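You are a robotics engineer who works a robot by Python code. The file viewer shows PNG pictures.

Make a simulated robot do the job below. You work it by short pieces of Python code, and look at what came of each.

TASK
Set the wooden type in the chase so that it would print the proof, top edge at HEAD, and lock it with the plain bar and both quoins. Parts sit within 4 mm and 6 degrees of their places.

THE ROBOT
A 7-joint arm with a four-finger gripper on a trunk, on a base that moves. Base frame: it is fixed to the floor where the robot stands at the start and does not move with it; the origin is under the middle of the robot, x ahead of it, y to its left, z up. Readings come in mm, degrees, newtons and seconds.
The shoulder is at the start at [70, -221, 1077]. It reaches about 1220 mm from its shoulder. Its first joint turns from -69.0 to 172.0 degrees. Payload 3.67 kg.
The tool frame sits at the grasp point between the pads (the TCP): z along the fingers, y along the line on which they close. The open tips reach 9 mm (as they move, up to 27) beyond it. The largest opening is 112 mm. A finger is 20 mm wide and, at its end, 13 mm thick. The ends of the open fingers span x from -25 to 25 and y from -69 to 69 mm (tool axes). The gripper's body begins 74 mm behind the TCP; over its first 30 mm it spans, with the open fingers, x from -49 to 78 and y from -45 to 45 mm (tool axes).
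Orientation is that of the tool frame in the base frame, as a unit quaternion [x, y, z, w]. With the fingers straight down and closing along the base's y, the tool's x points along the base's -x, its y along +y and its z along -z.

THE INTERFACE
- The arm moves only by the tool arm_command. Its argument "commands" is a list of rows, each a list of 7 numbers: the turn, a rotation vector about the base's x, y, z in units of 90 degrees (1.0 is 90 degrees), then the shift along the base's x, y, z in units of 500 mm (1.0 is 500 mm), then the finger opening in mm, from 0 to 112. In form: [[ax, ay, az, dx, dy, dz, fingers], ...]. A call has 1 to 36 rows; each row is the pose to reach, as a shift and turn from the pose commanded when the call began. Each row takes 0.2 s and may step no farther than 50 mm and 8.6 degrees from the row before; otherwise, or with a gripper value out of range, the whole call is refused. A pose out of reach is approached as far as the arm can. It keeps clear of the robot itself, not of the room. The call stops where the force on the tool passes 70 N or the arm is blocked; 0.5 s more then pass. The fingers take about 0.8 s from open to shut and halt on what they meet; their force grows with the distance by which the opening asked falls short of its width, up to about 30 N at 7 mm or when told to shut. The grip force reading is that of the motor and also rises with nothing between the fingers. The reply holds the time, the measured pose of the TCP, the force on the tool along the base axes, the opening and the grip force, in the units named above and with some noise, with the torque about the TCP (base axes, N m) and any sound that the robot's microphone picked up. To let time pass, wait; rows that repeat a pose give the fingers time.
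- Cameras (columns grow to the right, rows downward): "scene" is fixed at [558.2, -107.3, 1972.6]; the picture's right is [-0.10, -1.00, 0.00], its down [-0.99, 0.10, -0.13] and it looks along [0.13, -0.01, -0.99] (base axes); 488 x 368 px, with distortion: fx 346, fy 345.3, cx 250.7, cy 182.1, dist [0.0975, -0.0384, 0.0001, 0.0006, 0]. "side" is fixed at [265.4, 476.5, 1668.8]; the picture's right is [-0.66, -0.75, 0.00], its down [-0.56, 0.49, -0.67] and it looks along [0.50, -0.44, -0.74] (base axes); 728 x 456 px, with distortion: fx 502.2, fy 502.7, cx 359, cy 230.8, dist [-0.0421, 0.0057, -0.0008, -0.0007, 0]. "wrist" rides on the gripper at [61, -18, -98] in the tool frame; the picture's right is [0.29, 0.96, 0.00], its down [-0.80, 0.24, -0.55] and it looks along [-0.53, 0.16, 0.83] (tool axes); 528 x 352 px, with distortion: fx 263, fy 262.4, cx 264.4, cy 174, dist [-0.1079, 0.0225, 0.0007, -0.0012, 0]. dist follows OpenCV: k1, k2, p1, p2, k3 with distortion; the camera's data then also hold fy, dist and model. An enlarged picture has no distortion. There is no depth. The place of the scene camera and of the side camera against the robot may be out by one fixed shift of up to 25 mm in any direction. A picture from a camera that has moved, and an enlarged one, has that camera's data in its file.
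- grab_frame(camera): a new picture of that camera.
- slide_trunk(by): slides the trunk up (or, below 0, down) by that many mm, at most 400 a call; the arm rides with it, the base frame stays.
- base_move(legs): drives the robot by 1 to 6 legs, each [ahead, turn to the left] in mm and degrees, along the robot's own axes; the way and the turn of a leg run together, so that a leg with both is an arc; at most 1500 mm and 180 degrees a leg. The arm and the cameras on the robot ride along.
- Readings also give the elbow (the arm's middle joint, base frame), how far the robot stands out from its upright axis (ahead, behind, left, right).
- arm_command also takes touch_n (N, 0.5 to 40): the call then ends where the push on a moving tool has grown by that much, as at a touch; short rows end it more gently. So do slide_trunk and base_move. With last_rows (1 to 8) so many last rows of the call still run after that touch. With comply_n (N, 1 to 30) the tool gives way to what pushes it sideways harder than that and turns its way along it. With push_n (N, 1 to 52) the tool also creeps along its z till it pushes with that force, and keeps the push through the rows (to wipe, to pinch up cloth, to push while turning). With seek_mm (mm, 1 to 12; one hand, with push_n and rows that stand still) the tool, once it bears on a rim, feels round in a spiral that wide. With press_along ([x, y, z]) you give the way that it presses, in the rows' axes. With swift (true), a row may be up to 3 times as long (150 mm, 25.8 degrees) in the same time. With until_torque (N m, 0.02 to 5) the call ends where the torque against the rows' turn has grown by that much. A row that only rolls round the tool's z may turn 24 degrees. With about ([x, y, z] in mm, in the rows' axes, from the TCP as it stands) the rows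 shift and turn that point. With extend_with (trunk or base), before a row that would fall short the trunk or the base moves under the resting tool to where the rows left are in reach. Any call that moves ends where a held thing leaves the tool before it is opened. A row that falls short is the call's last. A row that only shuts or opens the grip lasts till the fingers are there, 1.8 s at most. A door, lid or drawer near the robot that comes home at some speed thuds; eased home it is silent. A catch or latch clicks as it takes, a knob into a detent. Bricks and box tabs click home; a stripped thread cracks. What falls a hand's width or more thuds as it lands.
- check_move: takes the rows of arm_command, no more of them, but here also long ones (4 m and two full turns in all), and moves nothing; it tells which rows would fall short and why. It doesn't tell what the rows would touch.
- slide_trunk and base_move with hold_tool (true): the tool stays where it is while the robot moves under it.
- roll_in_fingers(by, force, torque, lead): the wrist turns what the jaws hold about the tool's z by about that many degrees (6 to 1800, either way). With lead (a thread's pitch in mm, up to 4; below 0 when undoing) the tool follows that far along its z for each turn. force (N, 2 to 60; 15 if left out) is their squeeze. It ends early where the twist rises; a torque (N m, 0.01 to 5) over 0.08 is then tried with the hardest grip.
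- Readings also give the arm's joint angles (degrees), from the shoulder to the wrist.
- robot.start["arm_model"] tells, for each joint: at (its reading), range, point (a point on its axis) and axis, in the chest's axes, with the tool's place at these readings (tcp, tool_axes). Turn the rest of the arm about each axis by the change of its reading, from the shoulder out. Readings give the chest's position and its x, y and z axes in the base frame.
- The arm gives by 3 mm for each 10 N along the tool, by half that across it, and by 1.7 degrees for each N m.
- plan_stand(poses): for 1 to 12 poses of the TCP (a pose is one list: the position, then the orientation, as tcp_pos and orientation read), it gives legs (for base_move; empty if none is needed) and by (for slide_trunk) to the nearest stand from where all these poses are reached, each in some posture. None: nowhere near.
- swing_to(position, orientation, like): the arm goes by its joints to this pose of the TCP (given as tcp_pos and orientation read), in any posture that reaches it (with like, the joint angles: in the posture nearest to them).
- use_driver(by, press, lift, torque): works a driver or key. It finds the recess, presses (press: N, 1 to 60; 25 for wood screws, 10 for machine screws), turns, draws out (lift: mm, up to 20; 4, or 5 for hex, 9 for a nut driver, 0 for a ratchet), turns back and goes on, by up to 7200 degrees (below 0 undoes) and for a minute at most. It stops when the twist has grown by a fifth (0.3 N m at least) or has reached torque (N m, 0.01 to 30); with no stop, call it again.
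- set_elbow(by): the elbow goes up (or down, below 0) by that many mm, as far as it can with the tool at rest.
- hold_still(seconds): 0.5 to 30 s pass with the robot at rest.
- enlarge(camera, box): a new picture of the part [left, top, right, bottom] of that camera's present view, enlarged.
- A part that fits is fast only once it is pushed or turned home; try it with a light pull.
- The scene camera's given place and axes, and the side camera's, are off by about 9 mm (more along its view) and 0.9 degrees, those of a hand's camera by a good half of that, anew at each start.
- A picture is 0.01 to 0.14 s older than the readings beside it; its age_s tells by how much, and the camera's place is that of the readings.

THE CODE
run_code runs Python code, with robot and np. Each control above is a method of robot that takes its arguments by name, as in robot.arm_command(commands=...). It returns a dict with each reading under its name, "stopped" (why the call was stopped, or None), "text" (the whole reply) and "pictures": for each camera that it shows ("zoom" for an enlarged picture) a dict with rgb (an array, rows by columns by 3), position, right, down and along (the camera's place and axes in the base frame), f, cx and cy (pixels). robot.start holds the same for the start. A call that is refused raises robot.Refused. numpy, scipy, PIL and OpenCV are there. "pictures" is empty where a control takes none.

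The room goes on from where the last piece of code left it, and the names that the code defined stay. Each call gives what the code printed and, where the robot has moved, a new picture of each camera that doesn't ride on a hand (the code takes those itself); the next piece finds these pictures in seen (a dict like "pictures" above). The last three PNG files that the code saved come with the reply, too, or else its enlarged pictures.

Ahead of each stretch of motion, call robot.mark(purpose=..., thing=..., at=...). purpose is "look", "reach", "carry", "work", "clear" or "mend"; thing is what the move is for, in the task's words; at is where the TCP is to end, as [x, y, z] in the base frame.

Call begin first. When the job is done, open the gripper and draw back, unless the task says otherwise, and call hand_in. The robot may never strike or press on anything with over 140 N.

Request:
begin()

```text
The code runs in /workdir/runs/start0.
time: 0.0
tcp_pos: [479.0, -555.4, 1153.9]
orientation: [0.0, 1.0, 0.001, 0.0]
contact_force: [-0.7, -0.3, -0.2]
ft_torque: [0.02, 0.01, -0.01]
finger_gap: 111.7
finger_force: 0.1
joint angles: [169.6, -1.6, -44.8, 114.0, 9.7, -60.0, -49.0]
elbow: [191.7, -233.9, 1583.9]
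trunk travel left (down, up): [-525.0, 315.0]
robot x, y, heading: [0.6, -0.9, -0.0]
stands out: [545.0, 280.0, 300.0, 635.0]
chest position: [-0.7, -1.6, 1076.4]
chest axes: [[1.0, 0.0, -0.0001], [0.0, 1.0, 0.0004], [0.0001, -0.0004, 1.0]]
at 0 s; pictures: scene, side
```

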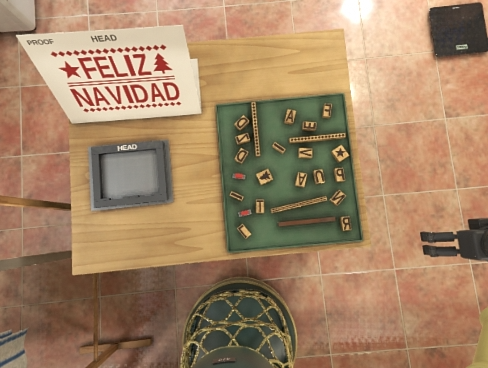

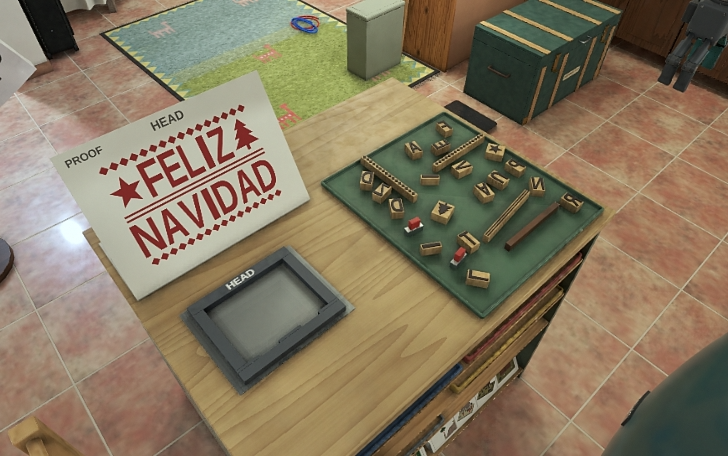

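```python
import json, os
from PIL import Image
print(robot.start.keys())
print(robot.start['text'])
print(robot.start['arm_model'])
for k,p in robot.start['pictures'].items():
    print(k,{a:b for a,b in p.items() if a!='rgb'})
def save(p,name):
    Image.fromarray(p['rgb'] if isinstance(p,dict) else p).save(name)
z1=robot.enlarge(camera='scene',box=[205,85,375,260])
print(z1['text'])
print({a:b for a,b in z1['pictures']['zoom'].items() if a!='rgb'}, z1['pictures']['zoom']['rgb'].shape)
z2=robot.enlarge(camera='scene',box=[75,125,185,225])
z3=robot.enlarge(camera='scene',box=[10,15,210,135])
```

```text
dict_keys(['stopped', 'text', 'time', 'tcp_pos', 'orientation', 'contact_force', 'ft_torque', 'finger_gap', 'finger_force', 'joint angles', 'elbow', 'trunk travel left (down, up)', 'robot x, y, heading', 'stands out', 'chest position', 'chest axes', 'pictures', 'arm_model'])
time: 0.0
tcp_pos: [479.0, -555.4, 1153.9]
orientation: [0.0, 1.0, 0.001, 0.0]
contact_force: [-0.7, -0.3, -0.2]
ft_torque: [0.02, 0.01, -0.01]
finger_gap: 111.7
finger_force: 0.1
joint angles: [169.6, -1.6, -44.8, 114.0, 9.7, -60.0, -49.0]
elbow: [191.7, -233.9, 1583.9]
trunk travel left (down, up): [-525.0, 315.0]
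robot x, y, heading: [0.6, -0.9, -0.0]
stands out: [545.0, 280.0, 300.0, 635.0]
chest position: [-0.7, -1.6, 1076.4]
chest axes: [[1.0, 0.0, -0.0001], [0.0, 1.0, 0.0004], [0.0001, -0.0004, 1.0]]
{'at': [169.6, -1.6, -44.75, 114.03, 9.75, -60.0, -49.04], 'range': [[-66.0, 170.0], [-23.0, 147.0], [-147.0, 147.0], [2.0, 144.0], [-164.0, 164.0], [-115.0, 115.0], [-172.0, 172.0]], 'point': [[69.9, -135.7, 0.1], [69.9, -221.0, 0.2], [98.0, -216.6, 153.6], [189.4, -232.1, 507.5], [293.0, -342.1, 461.9], [478.3, -555.7, 298.9], [478.4, -555.7, 243.9]], 'axis': [[0.0, -1.0, 0.0004], [0.9836, -0.0001, -0.1805], [0.1804, 0.0282, 0.9832], [0.6889, 0.7098, -0.1468], [0.5677, -0.6543, -0.4996], [-0.7553, -0.6554, 0.0001], [0.0001, -0.0004, -1.0]], 'slides': [False, False, False, False, False, False, False], 'tcp': [478.4, -555.8, 77.4], 'tool_axes': [[-1.0, 0.0001, -0.0001], [0.0001, 1.0, -0.0004], [0.0001, -0.0004, -1.0]]}
scene {'position': array([ 558.2, -107.3, 1972.6]), 'right': array([-0.0993, -0.9951,  0.    ]), 'down': array([-0.9871,  0.0985, -0.1265]), 'along': array([ 0.1259, -0.0126, -0.992 ]), 'f': 346.0, 'cx': 250.7, 'cy': 182.1, 'fy': 345.3, 'dist': array([ 0.0975, -0.0384,  0.0001,  0.0006,  0.    ]), 'model': 'radial', 'age_s': 0.074}
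wrist {'position': array([ 418.6, -576.4, 1251.2]), 'right': array([-0.2875,  0.9578,  0.0012]), 'down': array([0.7974, 0.2386, 0.5544]), 'along': array([ 0.5307,  0.1604, -0.8323]), 'f': 263.0, 'cx': 264.4, 'cy': 174.0, 'fy': 262.4, 'dist': array([-0.1079,  0.0225,  0.0007, -0.0012,  0.    ]), 'model': 'radial', 'age_s': 0.032}
side {'position': array([ 265.4,  476.5, 1668.8]), 'right': array([-0.6633, -0.7483,  0.    ]), 'down': array([-0.5564,  0.4932, -0.6687]), 'along': array([ 0.5004, -0.4436, -0.7435]), 'f': 502.2, 'cx': 359.0, 'cy': 230.8, 'fy': 502.7, 'dist': array([-0.0421,  0.0057, -0.0008, -0.0007,  0.    ]), 'model': 'radial', 'age_s': 0.068}
2.14 times; it has an f, cx and cy of its own
{'position': array([ 558.2, -107.3, 1972.6]), 'right': array([-0.0993, -0.9951,  0.    ]), 'down': array([-0.9871,  0.0985, -0.1265]), 'along': array([ 0.1259, -0.0126, -0.992 ]), 'f': 740.2, 'cx': 161.3, 'cy': 206.3, 'age_s': 0.074} (372, 488, 3)
at 0 s; pictures: 002_zoom.png, 003_zoom.png, 004_zoom.png
```

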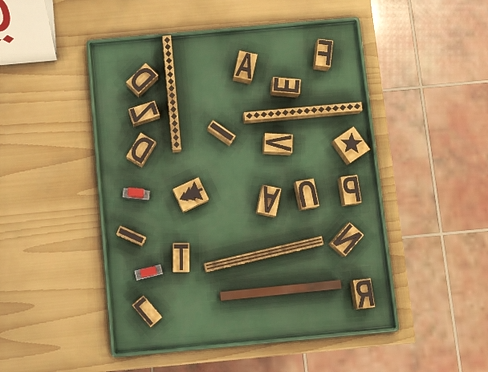

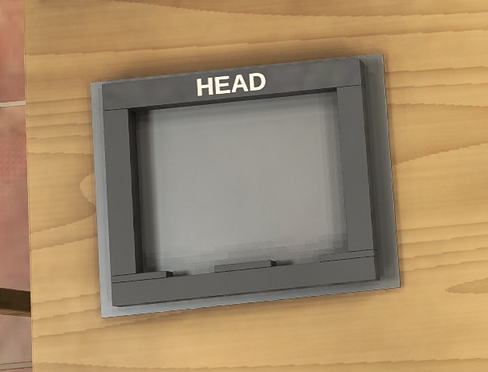

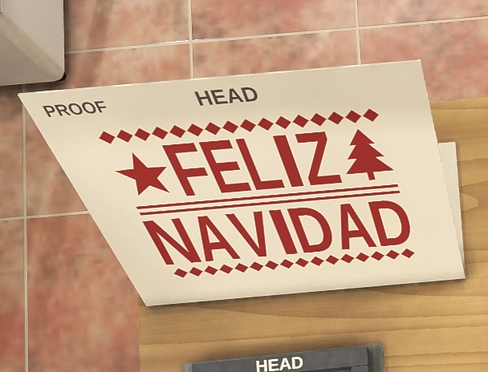

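```python
Z={}
def zoom(cam,box,name=None):
    p=robot.enlarge(camera=cam,box=box)['pictures']['zoom']
    if name: Z[name]=p
    return p
def big(p,s=2):
    im=Image.fromarray(p['rgb'] if isinstance(p,dict) else p); return np.array(im.resize((int(im.width*s),int(im.height*s)),Image.LANCZOS))
a=zoom('scene',[215,90,295,170],'s1');b=zoom('scene',[275,90,355,170],'s2');c=zoom('scene',[218,165,298,245],'s3');d=zoom('scene',[282,160,362,240],'s4')
print([x['rgb'].shape for x in (a,b,c,d)])
save(big(np.vstack([np.hstack([a['rgb'],b['rgb']]),np.hstack([c['rgb'],d['rgb']])]),1.5),'a.png')
e=zoom('side',[175,235,365,400],'d1'); save(big(e,1.7),'b.png')
f=zoom('side',[390,200,510,300],'d2'); save(big(f,1.7),'c.png')
```

```text
[(372, 488, 3), (372, 488, 3), (372, 488, 3), (372, 488, 3)]
at 0 s; pictures: a.png, b.png, c.png
```

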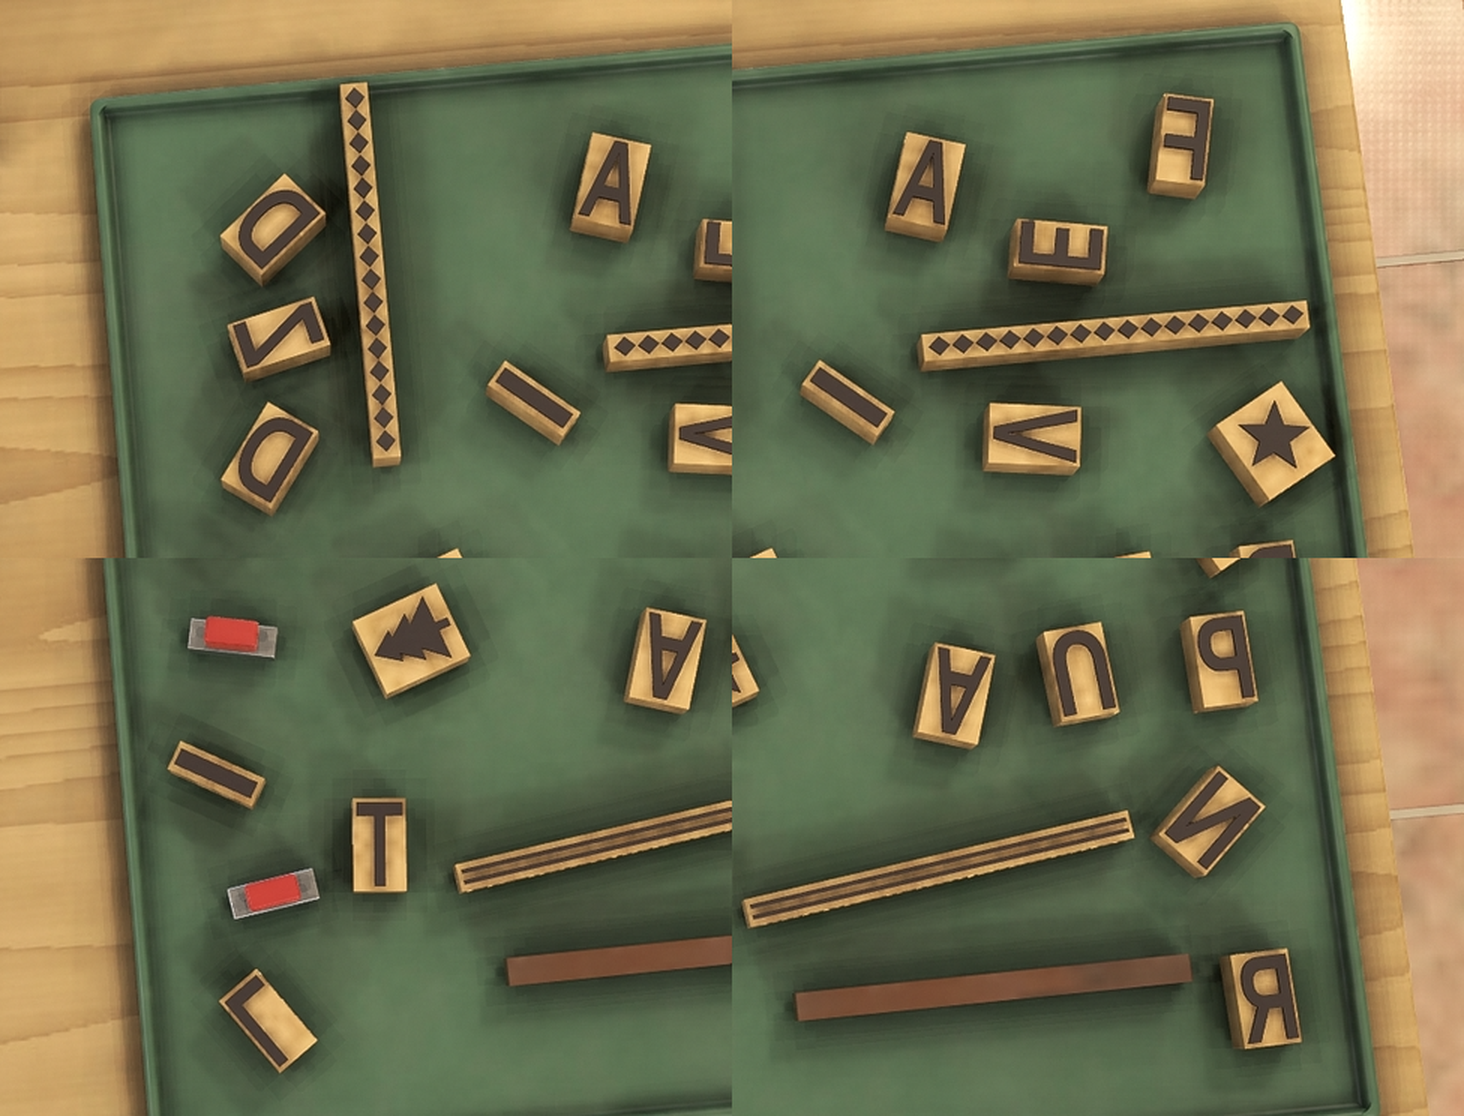

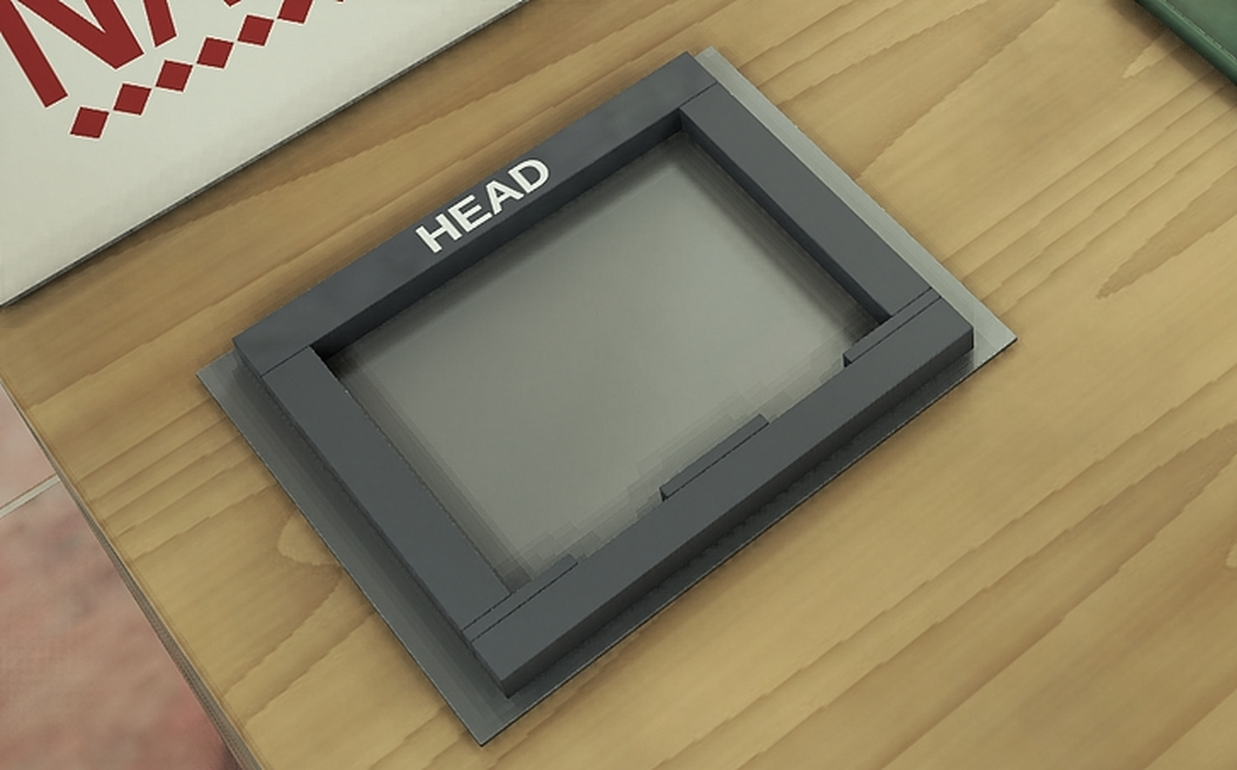

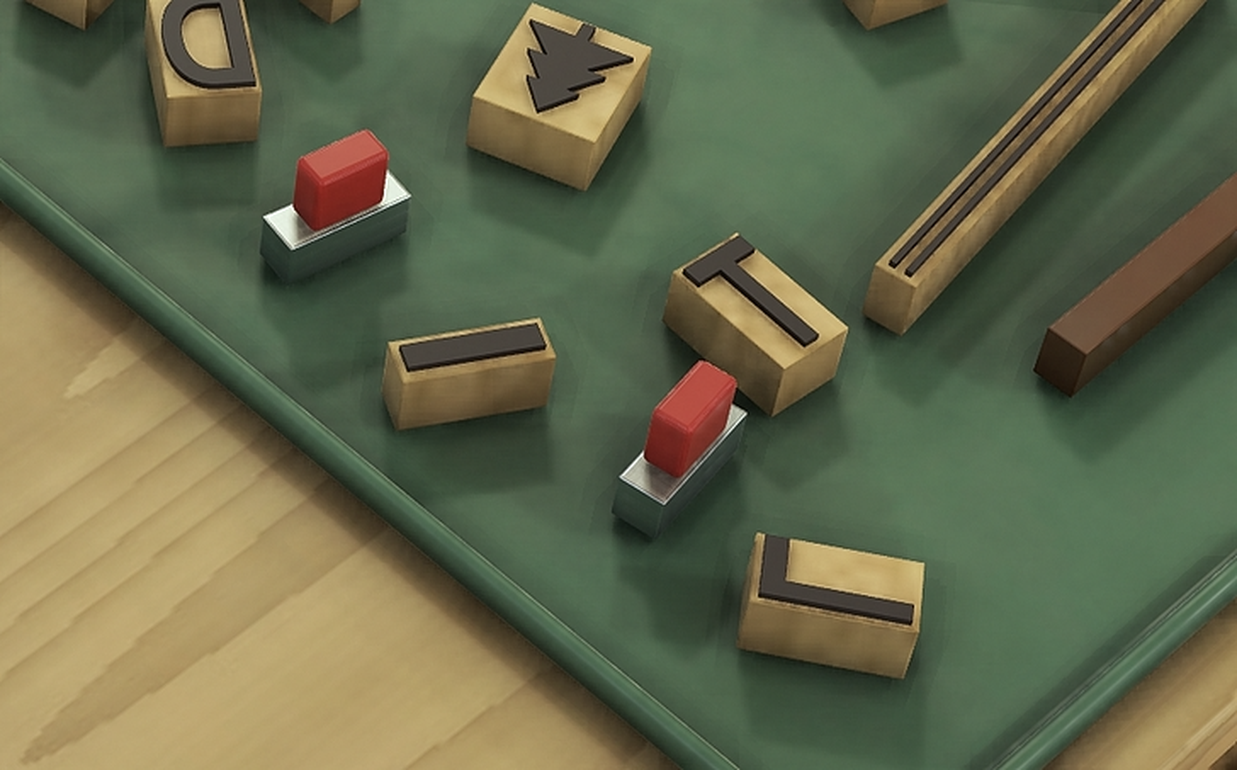

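```python
e=zoom('side',[40,60,320,305],'dp'); save(big(e,1.7),'a.png')
e=zoom('side',[395,205,480,275],'dq'); save(big(e,1.7),'b.png')
e=zoom('side',[235,290,345,395],'dn'); save(big(e,1.7),'c.png')
```

```text
at 0 s; pictures: a.png, b.png, c.png
```

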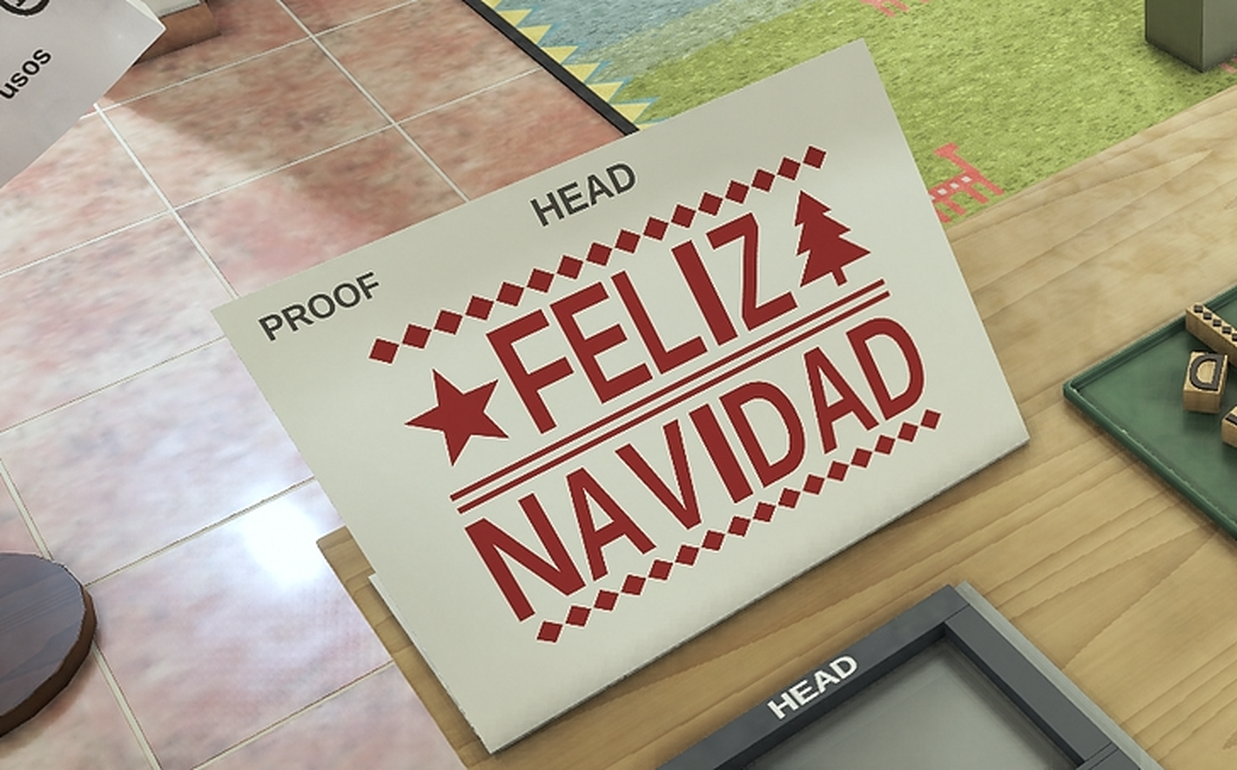

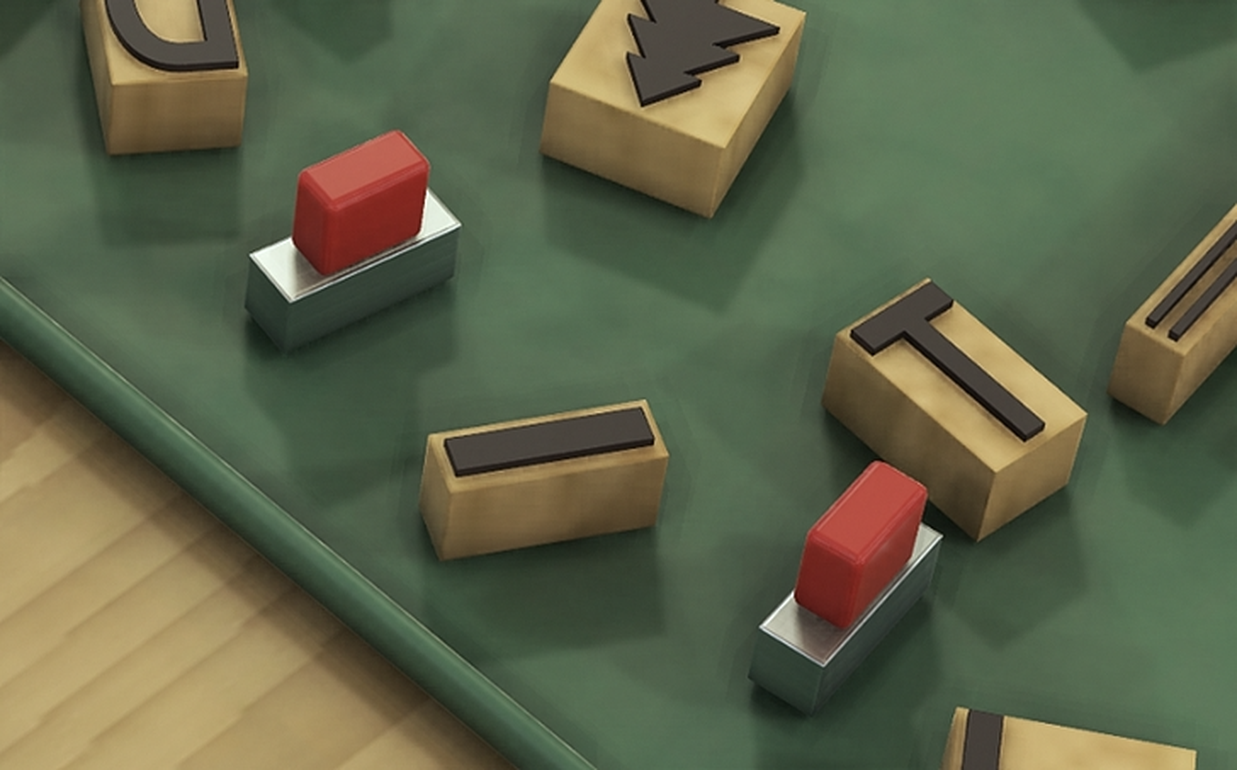

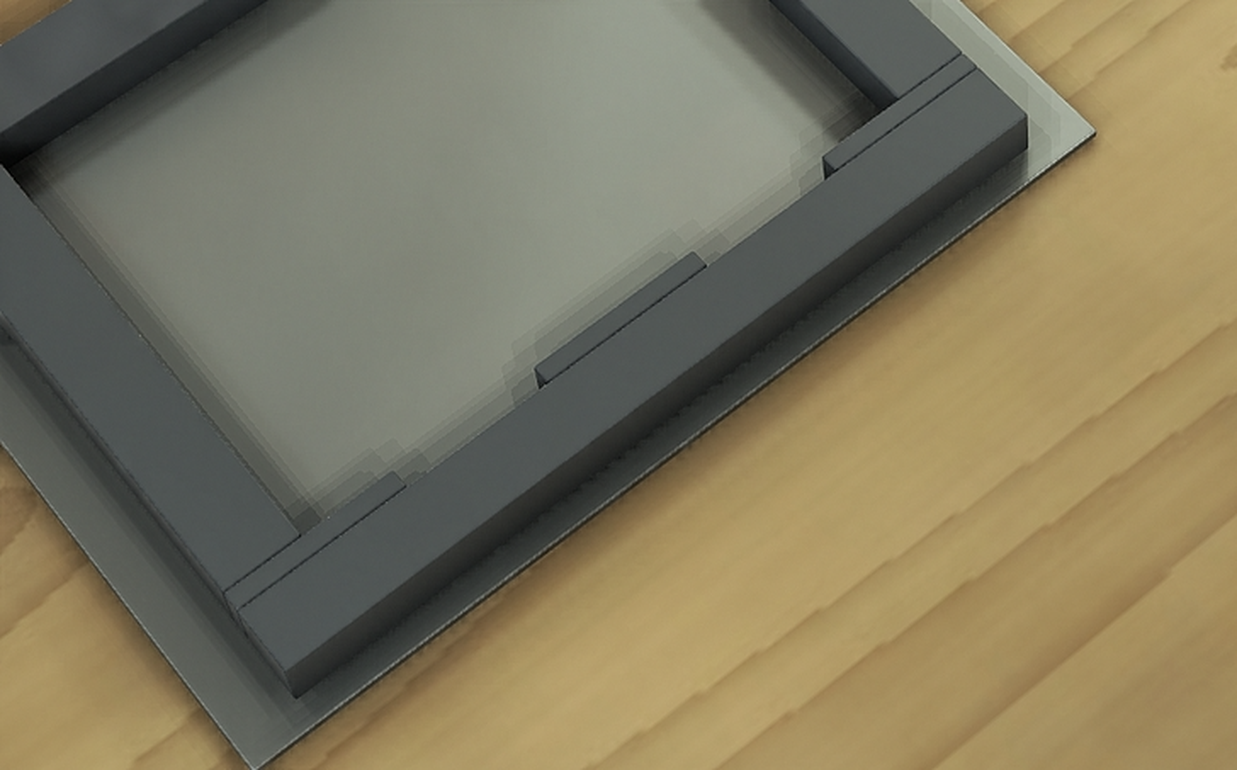

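```python
e=zoom('side',[340,135,465,230],'d3'); save(big(e,1.7),'a.png')
e=zoom('side',[395,110,520,195],'d4'); save(big(e,1.7),'b.png')
e=zoom('side',[465,150,600,260],'d5'); save(big(e,1.7),'c.png')
```

```text
at 0 s; pictures: a.png, b.png, c.png
```

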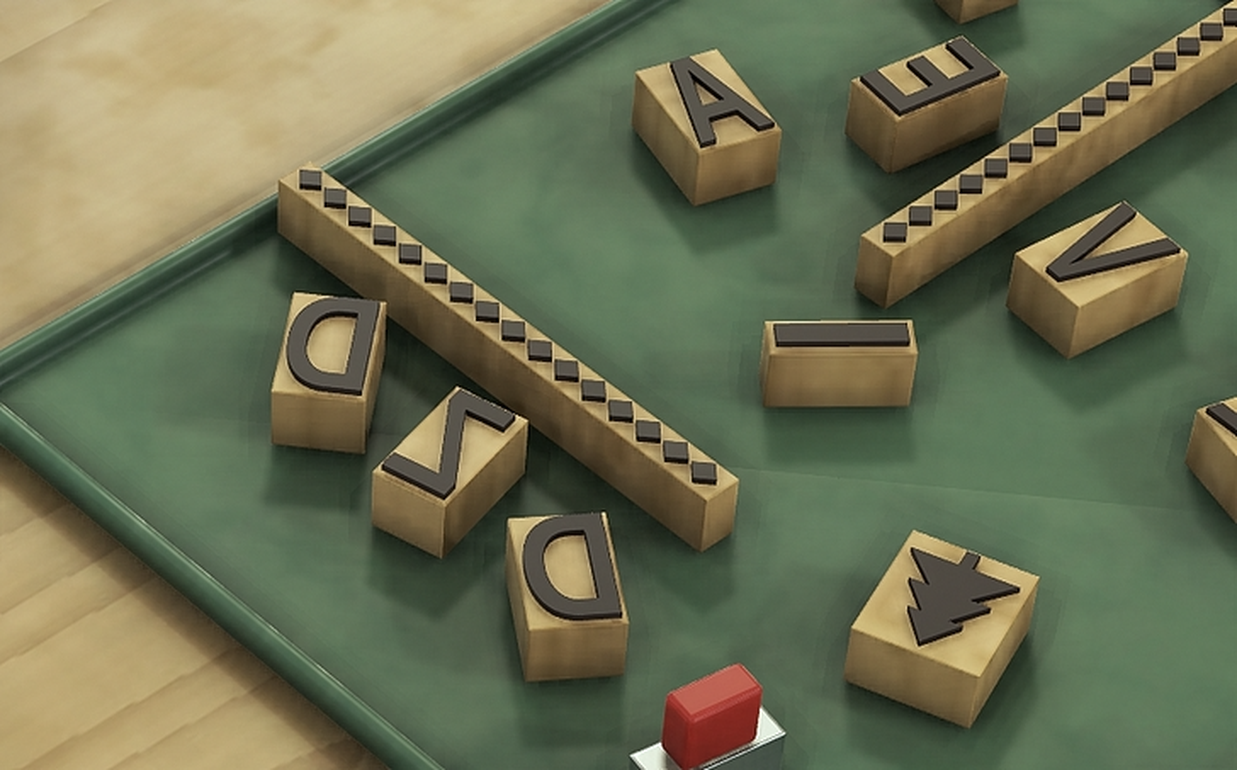

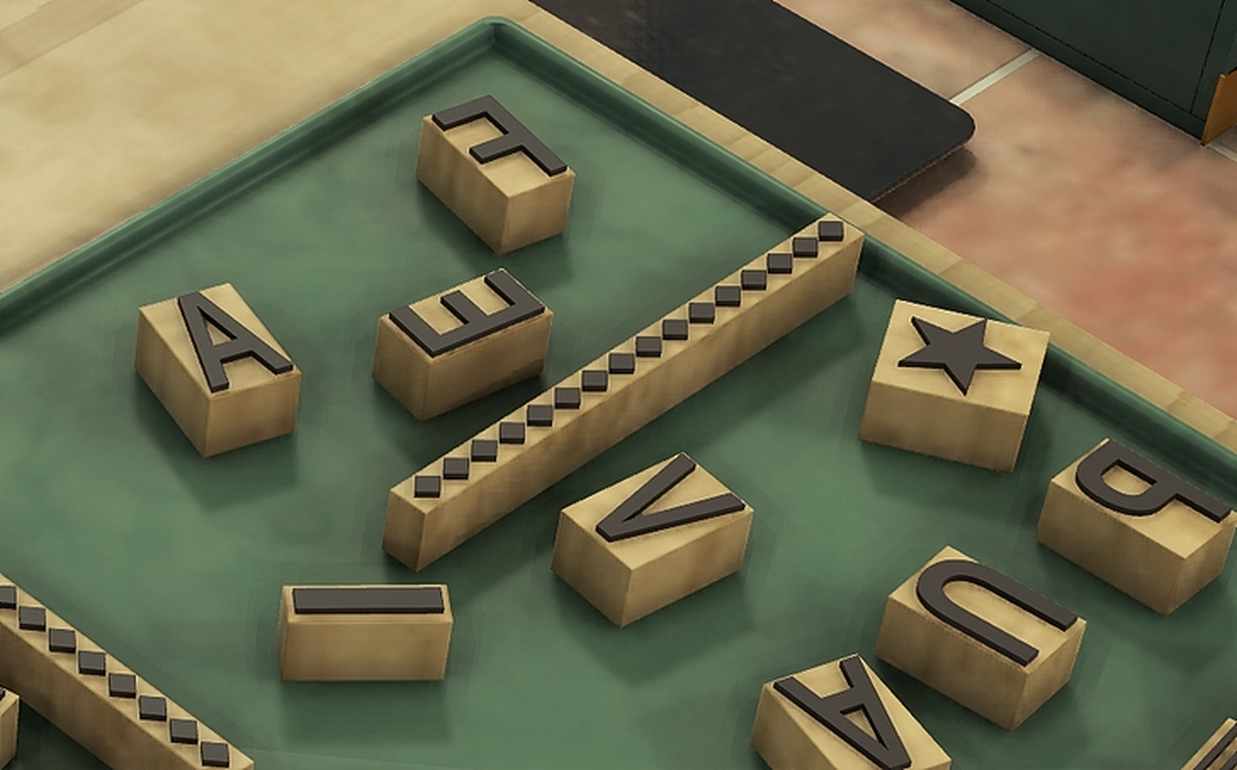

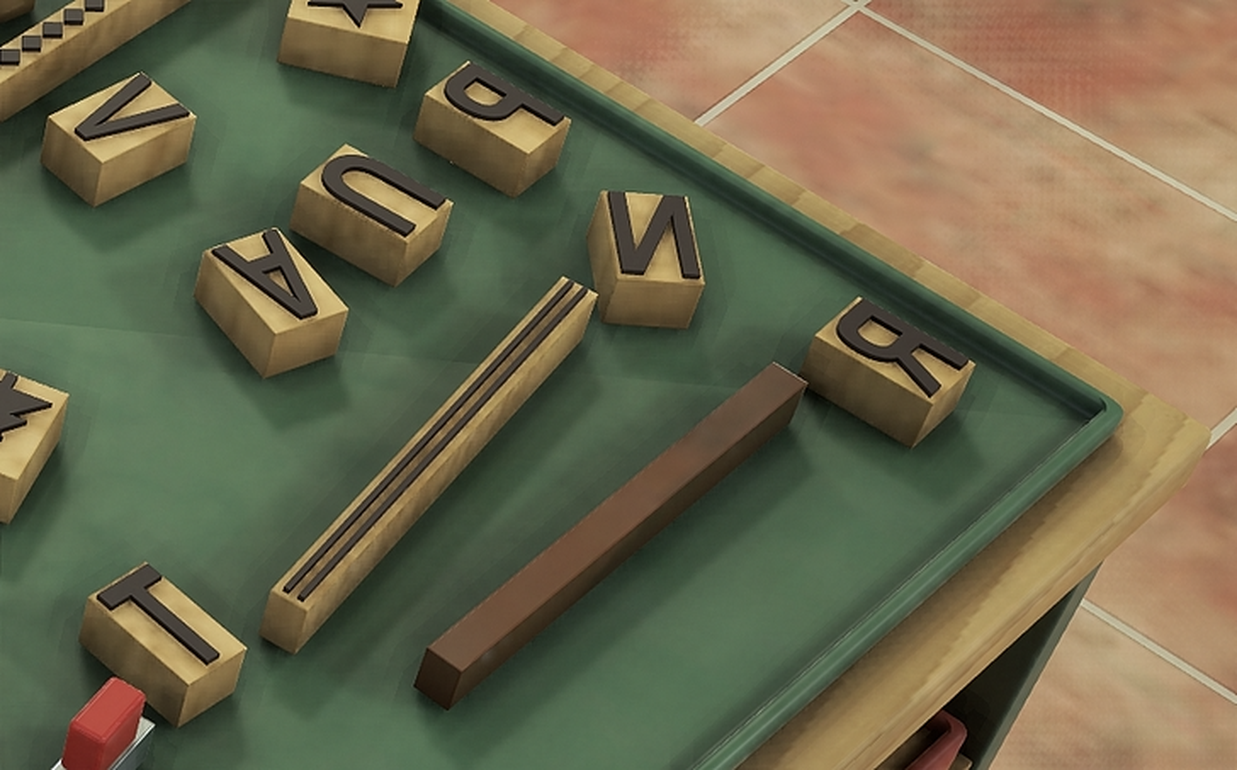

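```python
import cv2
from scipy.spatial.transform import Rotation as Rot
from scipy.optimize import least_squares
np.set_printoptions(precision=2,suppress=True,linewidth=160)
def camR(p):
    M=np.array([p['right'],p['down'],p['along']],float)
    U,_,Vt=np.linalg.svd(M); return U@Vt
def ray(p,uv,s=1):
    uv=(np.array(uv,float).reshape(-1,2)+0.5)/s-0.5
    if 'dist' in p:
        K=np.array([[p['f'],0,p['cx']],[0,p['fy'],p['cy']],[0,0,1]])
        n=cv2.undistortPointsIter(uv.reshape(-1,1,2),K,np.array(p['dist'],float),None,None,(3,50,1e-9)).reshape(-1,2)
    else: n=(uv-[p['cx'],p['cy']])/p['f']
    d=np.c_[n,np.ones(len(n))]@camR(p)
    return d/np.linalg.norm(d,axis=1,keepdims=True)
def onz(p,uv,z,s=1):
    d=ray(p,uv,s); o=np.array(p['position'],float)
    return o+d*((z-o[2])/d[:,2])[:,None]
def proj(p,X,s=1):
    X=np.array(X,float).reshape(-1,3)
    c=(X-p['position'])@camR(p).T
    x=c[:,0]/c[:,2];y=c[:,1]/c[:,2]
    if 'dist' in p:
        k1,k2,p1,p2,k3=p['dist'];r2=x*x+y*y;g=1+k1*r2+k2*r2*r2+k3*r2**3
        x,y=x*g+2*p1*x*y+p2*(r2+2*x*x),y*g+p1*(r2+2*y*y)+2*p2*x*y
    uv=np.c_[p['f']*x+p['cx'],p.get('fy',p['f'])*y+p['cy']]
    return (uv+0.5)*s-0.5
def tri(obs):
    A=np.zeros((3,3));b=np.zeros(3);L=[]
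    for p,uv,s in obs:
        d=ray(p,uv,s)[0];o=np.array(p['position'],float);M=np.eye(3)-np.outer(d,d);A+=M;b+=M@o;L.append((M,o))
    X=np.linalg.solve(A,b); return X,[np.linalg.norm(M@(X-o)) for M,o in L]
e=zoom('scene',[85,135,178,215],'sc'); save(big(e,2.5),'a.png')
for nm,su,sv in [('I1',(Z['s1'],(504,362),1.5),(Z['d3'],(912,321),1.7)),('Tc',(Z['s3'],(353,799-558),1.5),(Z['d2'],(671,272),1.7)),('F',(Z['s2'],(1163-732,94),1.5),(Z['d4'],(423,117),1.7))]:
    print(nm,tri([su,sv]))
```

```text
I1 (array([ 796.26, -214.79,  915.69]), [np.float64(15.918883385019965), np.float64(15.918883385020115)])
Tc (array([ 641.64, -131.07,  892.33]), [np.float64(2.756841204043586), np.float64(2.7568412040435226)])
F (array([ 926.72, -378.05,  900.4 ]), [np.float64(3.6508513080647256), np.float64(3.650851308064562)])
at 0 s; pictures: a.png
```

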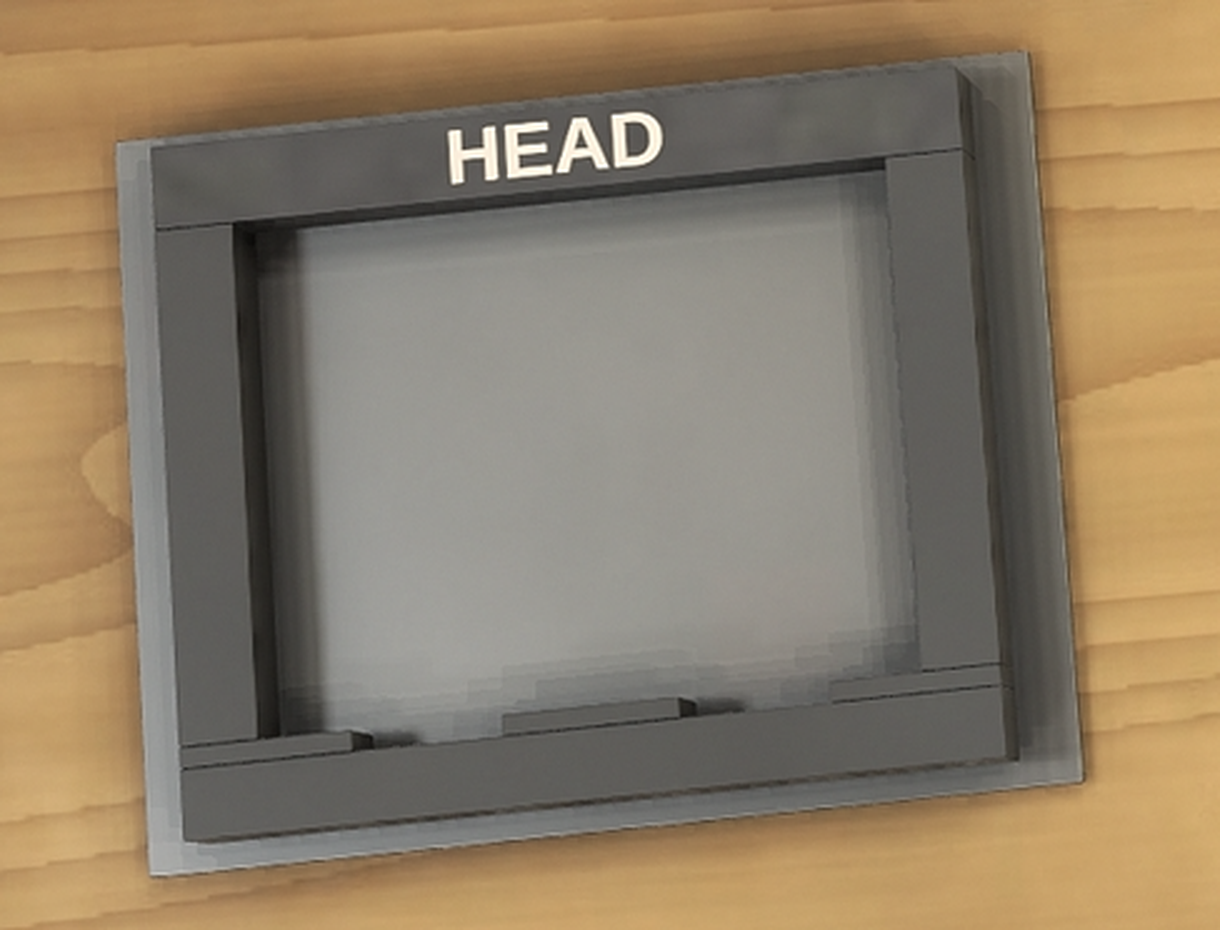

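```python
cs={'oHL':(152,148),'oHR':(955,66),'oFL':(185,841),'oFR':(1006,757),'iHL':(233,224),'iHR':(885,157),'iFL':(257,739),'iFR':(920,670),'pHL':(117,142),'pHR':(1028,51),'pFL':(150,877),'pFR':(1084,781)}
cd={'oHL':(233,342),'oHR':(688,51),'oFL':(507,680),'oFR':(973,330),'iHL':(310,346),'iHR':(680,110),'iFL':(511,594),'iFR':(889,317),'pHL':(196,373),'pHR':(712,46),'pFL':(482,744),'pFR':(1016,339)}
pairs=[(k,(Z['sc'],cs[k],2.5),(Z['d1'],cd[k],1.7)) for k in cs]
def S(u,v):
    t='s%d'%(1+(u>=732)+2*(v>=558)); return (Z[t],(u%732,v%558),1.5)
def D(t,u,v): return (Z[t],(u,v),1.7)
pairs+=[('T1',S(353,799),D('d2',671,272)),('T2',S(406,799),D('d2',737,233)),('T3',S(407,890),D('d2',848,326)),('T4',S(354,890),D('d2',781,369)),
('L1',S(258,970),D('d2',758,533)),('L2',S(317,1040),D('d2',924,562)),('L3',S(280,1071),D('d2',919,626)),('L4',S(220,1001),D('d2',749,596)),
('F1',S(1163,94),D('d4',423,117)),('F3',S(1204,184),D('d4',575,171)),('F4',S(1153,179),D('d4',509,198)),
('st1',S(1282,382),D('d4',897,300)),('st2',S(1334,455),D('d4',1050,331)),('st3',S(1262,496),D('d4',1030,414)),('st4',S(1210,432),D('d4',874,381)),
('R3',S(1301,1042),D('d5',974,365)),('R4',S(1240,1048),D('d5',930,404)),
('B1',S(340,85),D('d3',278,181)),('B2',S(367,83),D('d3',311,162)),('B3',S(400,457),D('d3',738,481)),('B4',S(373,459),D('d3',705,504)),
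('Da',S(285,174),D('d3',386,302)),('Db',S(221,235),D('d3',377,399)),]
for k,a,b in pairs:
    X,r=tri([a,b]); print(k,X,round(r[0],1))
```

```text
oHL [861.   373.59 879.08] 3.3
oHR [860.78 149.45 884.07] 3.2
oFL [667.35 371.12 880.02] 1.9
oFR [668.64 148.87 880.47] 2.6
iHL [837.13 351.62 881.04] 3.7
iHR [837.59 170.86 881.83] 3.1
iFL [693.81 351.09 880.27] 2.9
iFR [694.78 170.49 881.7 ] 3.0
pHL [867.98 389.92 864.78] 3.8
pHR [867.8  132.78 868.08] 3.6
pFL [660.54 388.74 863.48] 2.5
pFR [661.7  131.83 864.49] 2.8
T1 [ 641.64 -131.07  892.33] 2.8
T2 [ 639.08 -154.75  892.77] 2.6
T3 [ 598.32 -151.21  892.59] 2.1
T4 [ 600.91 -127.65  891.06] 2.3
L1 [569.88 -81.66 890.35] 2.3
L2 [ 536.23 -104.96  891.31] 1.8
L3 [524.27 -87.45 892.3 ] 1.6
L4 [557.93 -63.65 891.75] 2.3
F1 [ 926.72 -378.05  900.4 ] 3.7
F3 [ 882.28 -391.67  899.91] 3.2
F4 [ 886.88 -369.05  899.37] 2.9
st1 [ 787.34 -415.5   898.2 ] 3.0
st2 [ 751.06 -434.2   899.48] 2.6
st3 [ 733.95 -400.01  900.57] 0.8
st4 [ 766.94 -379.13  902.14] 3.0
R3 [ 520.2  -411.69  895.66] 1.8
R4 [ 519.86 -384.46  896.9 ] 1.3
B1 [ 956.7  -146.27  894.91] 4.1
B2 [ 956.1  -158.76  895.67] 4.0
B3 [ 779.63 -156.52  894.03] 3.2
B4 [ 780.19 -144.31  892.7 ] 3.2
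Da [ 902.94 -123.55  902.68] 8.8
Db [875.5  -92.76 903.99] 10.4
at 0 s; pictures: none, as the robot has not moved
```

```python
w0=robot.grab_frame(camera='wrist')['pictures']['wrist']
save(big(w0,2.4),'a.png')
print({a:b for a,b in w0.items() if a!='rgb'})
```

```text
{'position': array([ 418.6, -576.4, 1251.2]), 'right': array([-0.29,  0.96,  0.  ]), 'down': array([0.8 , 0.24, 0.55]), 'along': array([ 0.53,  0.16, -0.83]), 'f': 263.0, 'cx': 264.4, 'cy': 174.0, 'fy': 262.4, 'dist': array([-0.11,  0.02,  0.  , -0.  ,  0.  ]), 'model': 'radial', 'age_s': 0.032}
at 0 s; pictures: a.png
```

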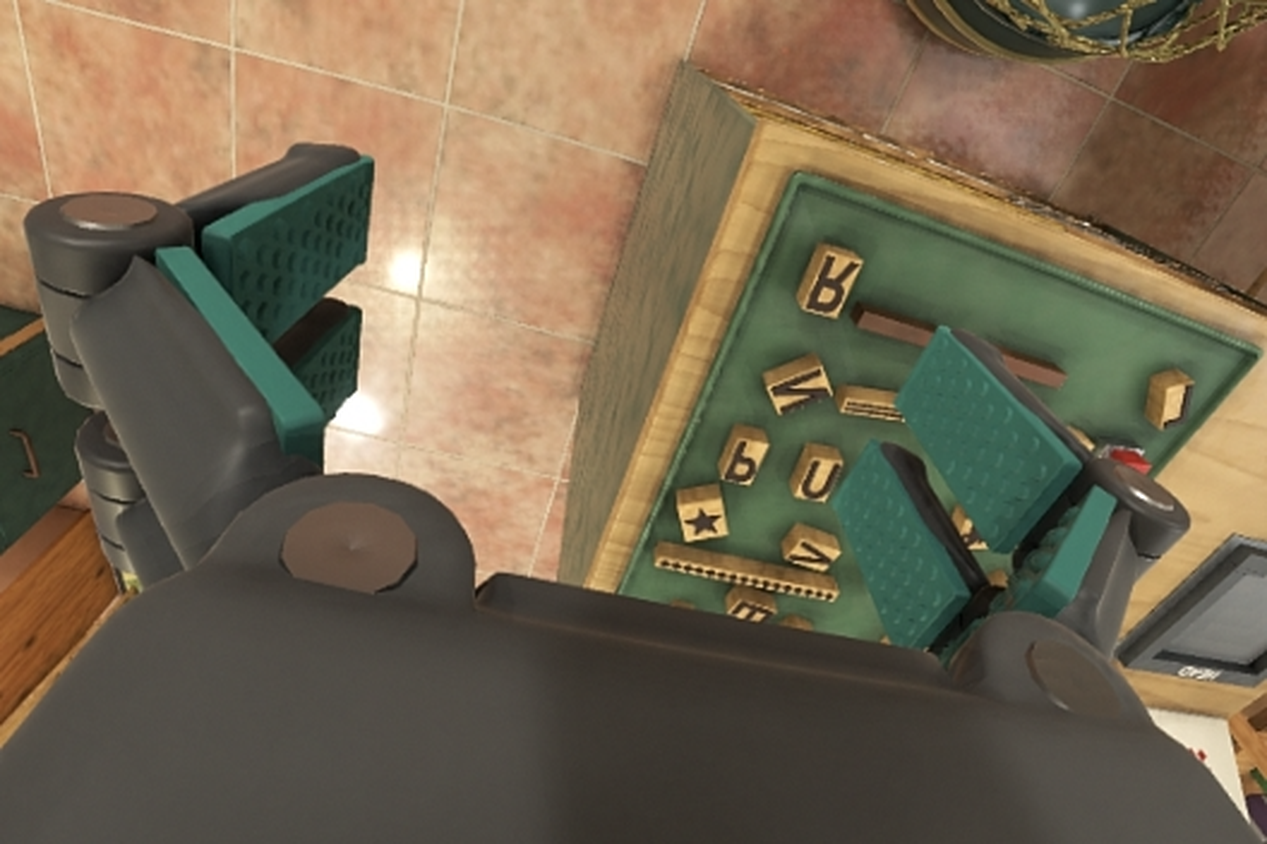

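```python
SZ={'scene':(488,368),'side':(728,456),'wrist':(528,352)}
def mosaic(cam,box,mag=6.0):
    W,H=SZ[cam]; tw,th=W/mag,H/mag
    l,t,r,b=box
    nx=max(1,int(np.ceil((r-l-tw)/(tw*0.8)))+1); ny=max(1,int(np.ceil((b-t-th)/(th*0.8)))+1)
    xs=np.linspace(l,r-tw,nx) if nx>1 else [(l+r-tw)/2]; ys=np.linspace(t,b-th,ny) if ny>1 else [(t+b-th)/2]
    T=[]
    for y in ys:
        for x in xs:
            x=min(max(x,0),W-tw); y=min(max(y,0),H-th)
            T.append(robot.enlarge(camera=cam,box=[float(x),float(y),float(x+tw),float(y+th)])['pictures']['zoom'])
    f=float(np.median([p['f'] for p in T]))
    ext=np.array([[(0-p['cx'])/p['f'],(0-p['cy'])/p['f'],(p['rgb'].shape[1]-1-p['cx'])/p['f'],(p['rgb'].shape[0]-1-p['cy'])/p['f']] for p in T])*f
    cx,cy=-ext[:,0].min(),-ext[:,1].min(); w=int(ext[:,2].max()+cx)+1; h=int(ext[:,3].max()+cy)+1
    acc=np.zeros((h,w,3),np.float32); ws=np.zeros((h,w),np.float32)
    for p in T:
        s=f/p['f']; M=np.array([[s,0,cx-s*p['cx']],[0,s,cy-s*p['cy']]])
        hh,ww=p['rgb'].shape[:2]
        wt=np.minimum.outer(np.minimum(np.arange(hh),np.arange(hh)[::-1]),np.minimum(np.arange(ww),np.arange(ww)[::-1])).astype(np.float32)**2
        wi=cv2.warpAffine(wt,M,(w,h)); acc+=cv2.warpAffine(p['rgb'].astype(np.float32),M,(w,h),flags=cv2.INTER_CUBIC,borderMode=cv2.BORDER_REPLICATE)*wi[...,None]; ws+=wi
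    out={k:T[0][k] for k in ('position','right','down','along')}
    out.update(rgb=np.clip(acc/np.maximum(ws,1e-6)[...,None],0,255).astype(np.uint8),f=f,cx=cx,cy=cy,cam=cam,n=len(T),axdiff=max(np.abs(np.array(p['along'])-T[0]['along']).max() for p in T))
    return out
import time
t0=time.time()
MS=mosaic('scene',[80,88,368,256]); print(MS['rgb'].shape,MS['n'],MS['f'],MS['axdiff'],time.time()-t0)
MD=mosaic('side',[175,105,620,400]); print(MD['rgb'].shape,MD['n'],MD['f'],MD['axdiff'],time.time()-t0)
MW0=mosaic('wrist',[250,60,528,300],4); print(MW0['rgb'].shape,MW0['n'],MW0['f'],MW0['axdiff'],time.time()-t0)
def ortho(p,z,x0,x1,y0,y1,res):
    xs=np.arange(x1,x0,-res); ys=np.arange(y1,y0,-res)
    X,Y=np.meshgrid(xs,ys,indexing='ij')
    uv=proj(p,np.c_[X.ravel(),Y.ravel(),np.full(X.size,z)]).reshape(X.shape+(2,)).astype(np.float32)
    return cv2.remap(p['rgb'],uv[...,0],uv[...,1],cv2.INTER_CUBIC)
save(ortho(MS,895,480,980,-460,-30,0.4),'a.png')
save(MW0,'b.png')
print(repr(MW0['along'].tolist()),repr(MW0['position'].tolist()))
```

```text
(1021, 1726, 3) 20 2102.3 0.0 20.510267734527588
(1768, 2672, 3) 25 2965.0 0.0 65.46315240859985
(1003, 1134, 3) 12 947.65 0.0 76.81958937644958
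[0.5307, 0.1604, -0.8323] [418.6, -576.4, 1251.2]
at 0 s; pictures: a.png, b.png
```

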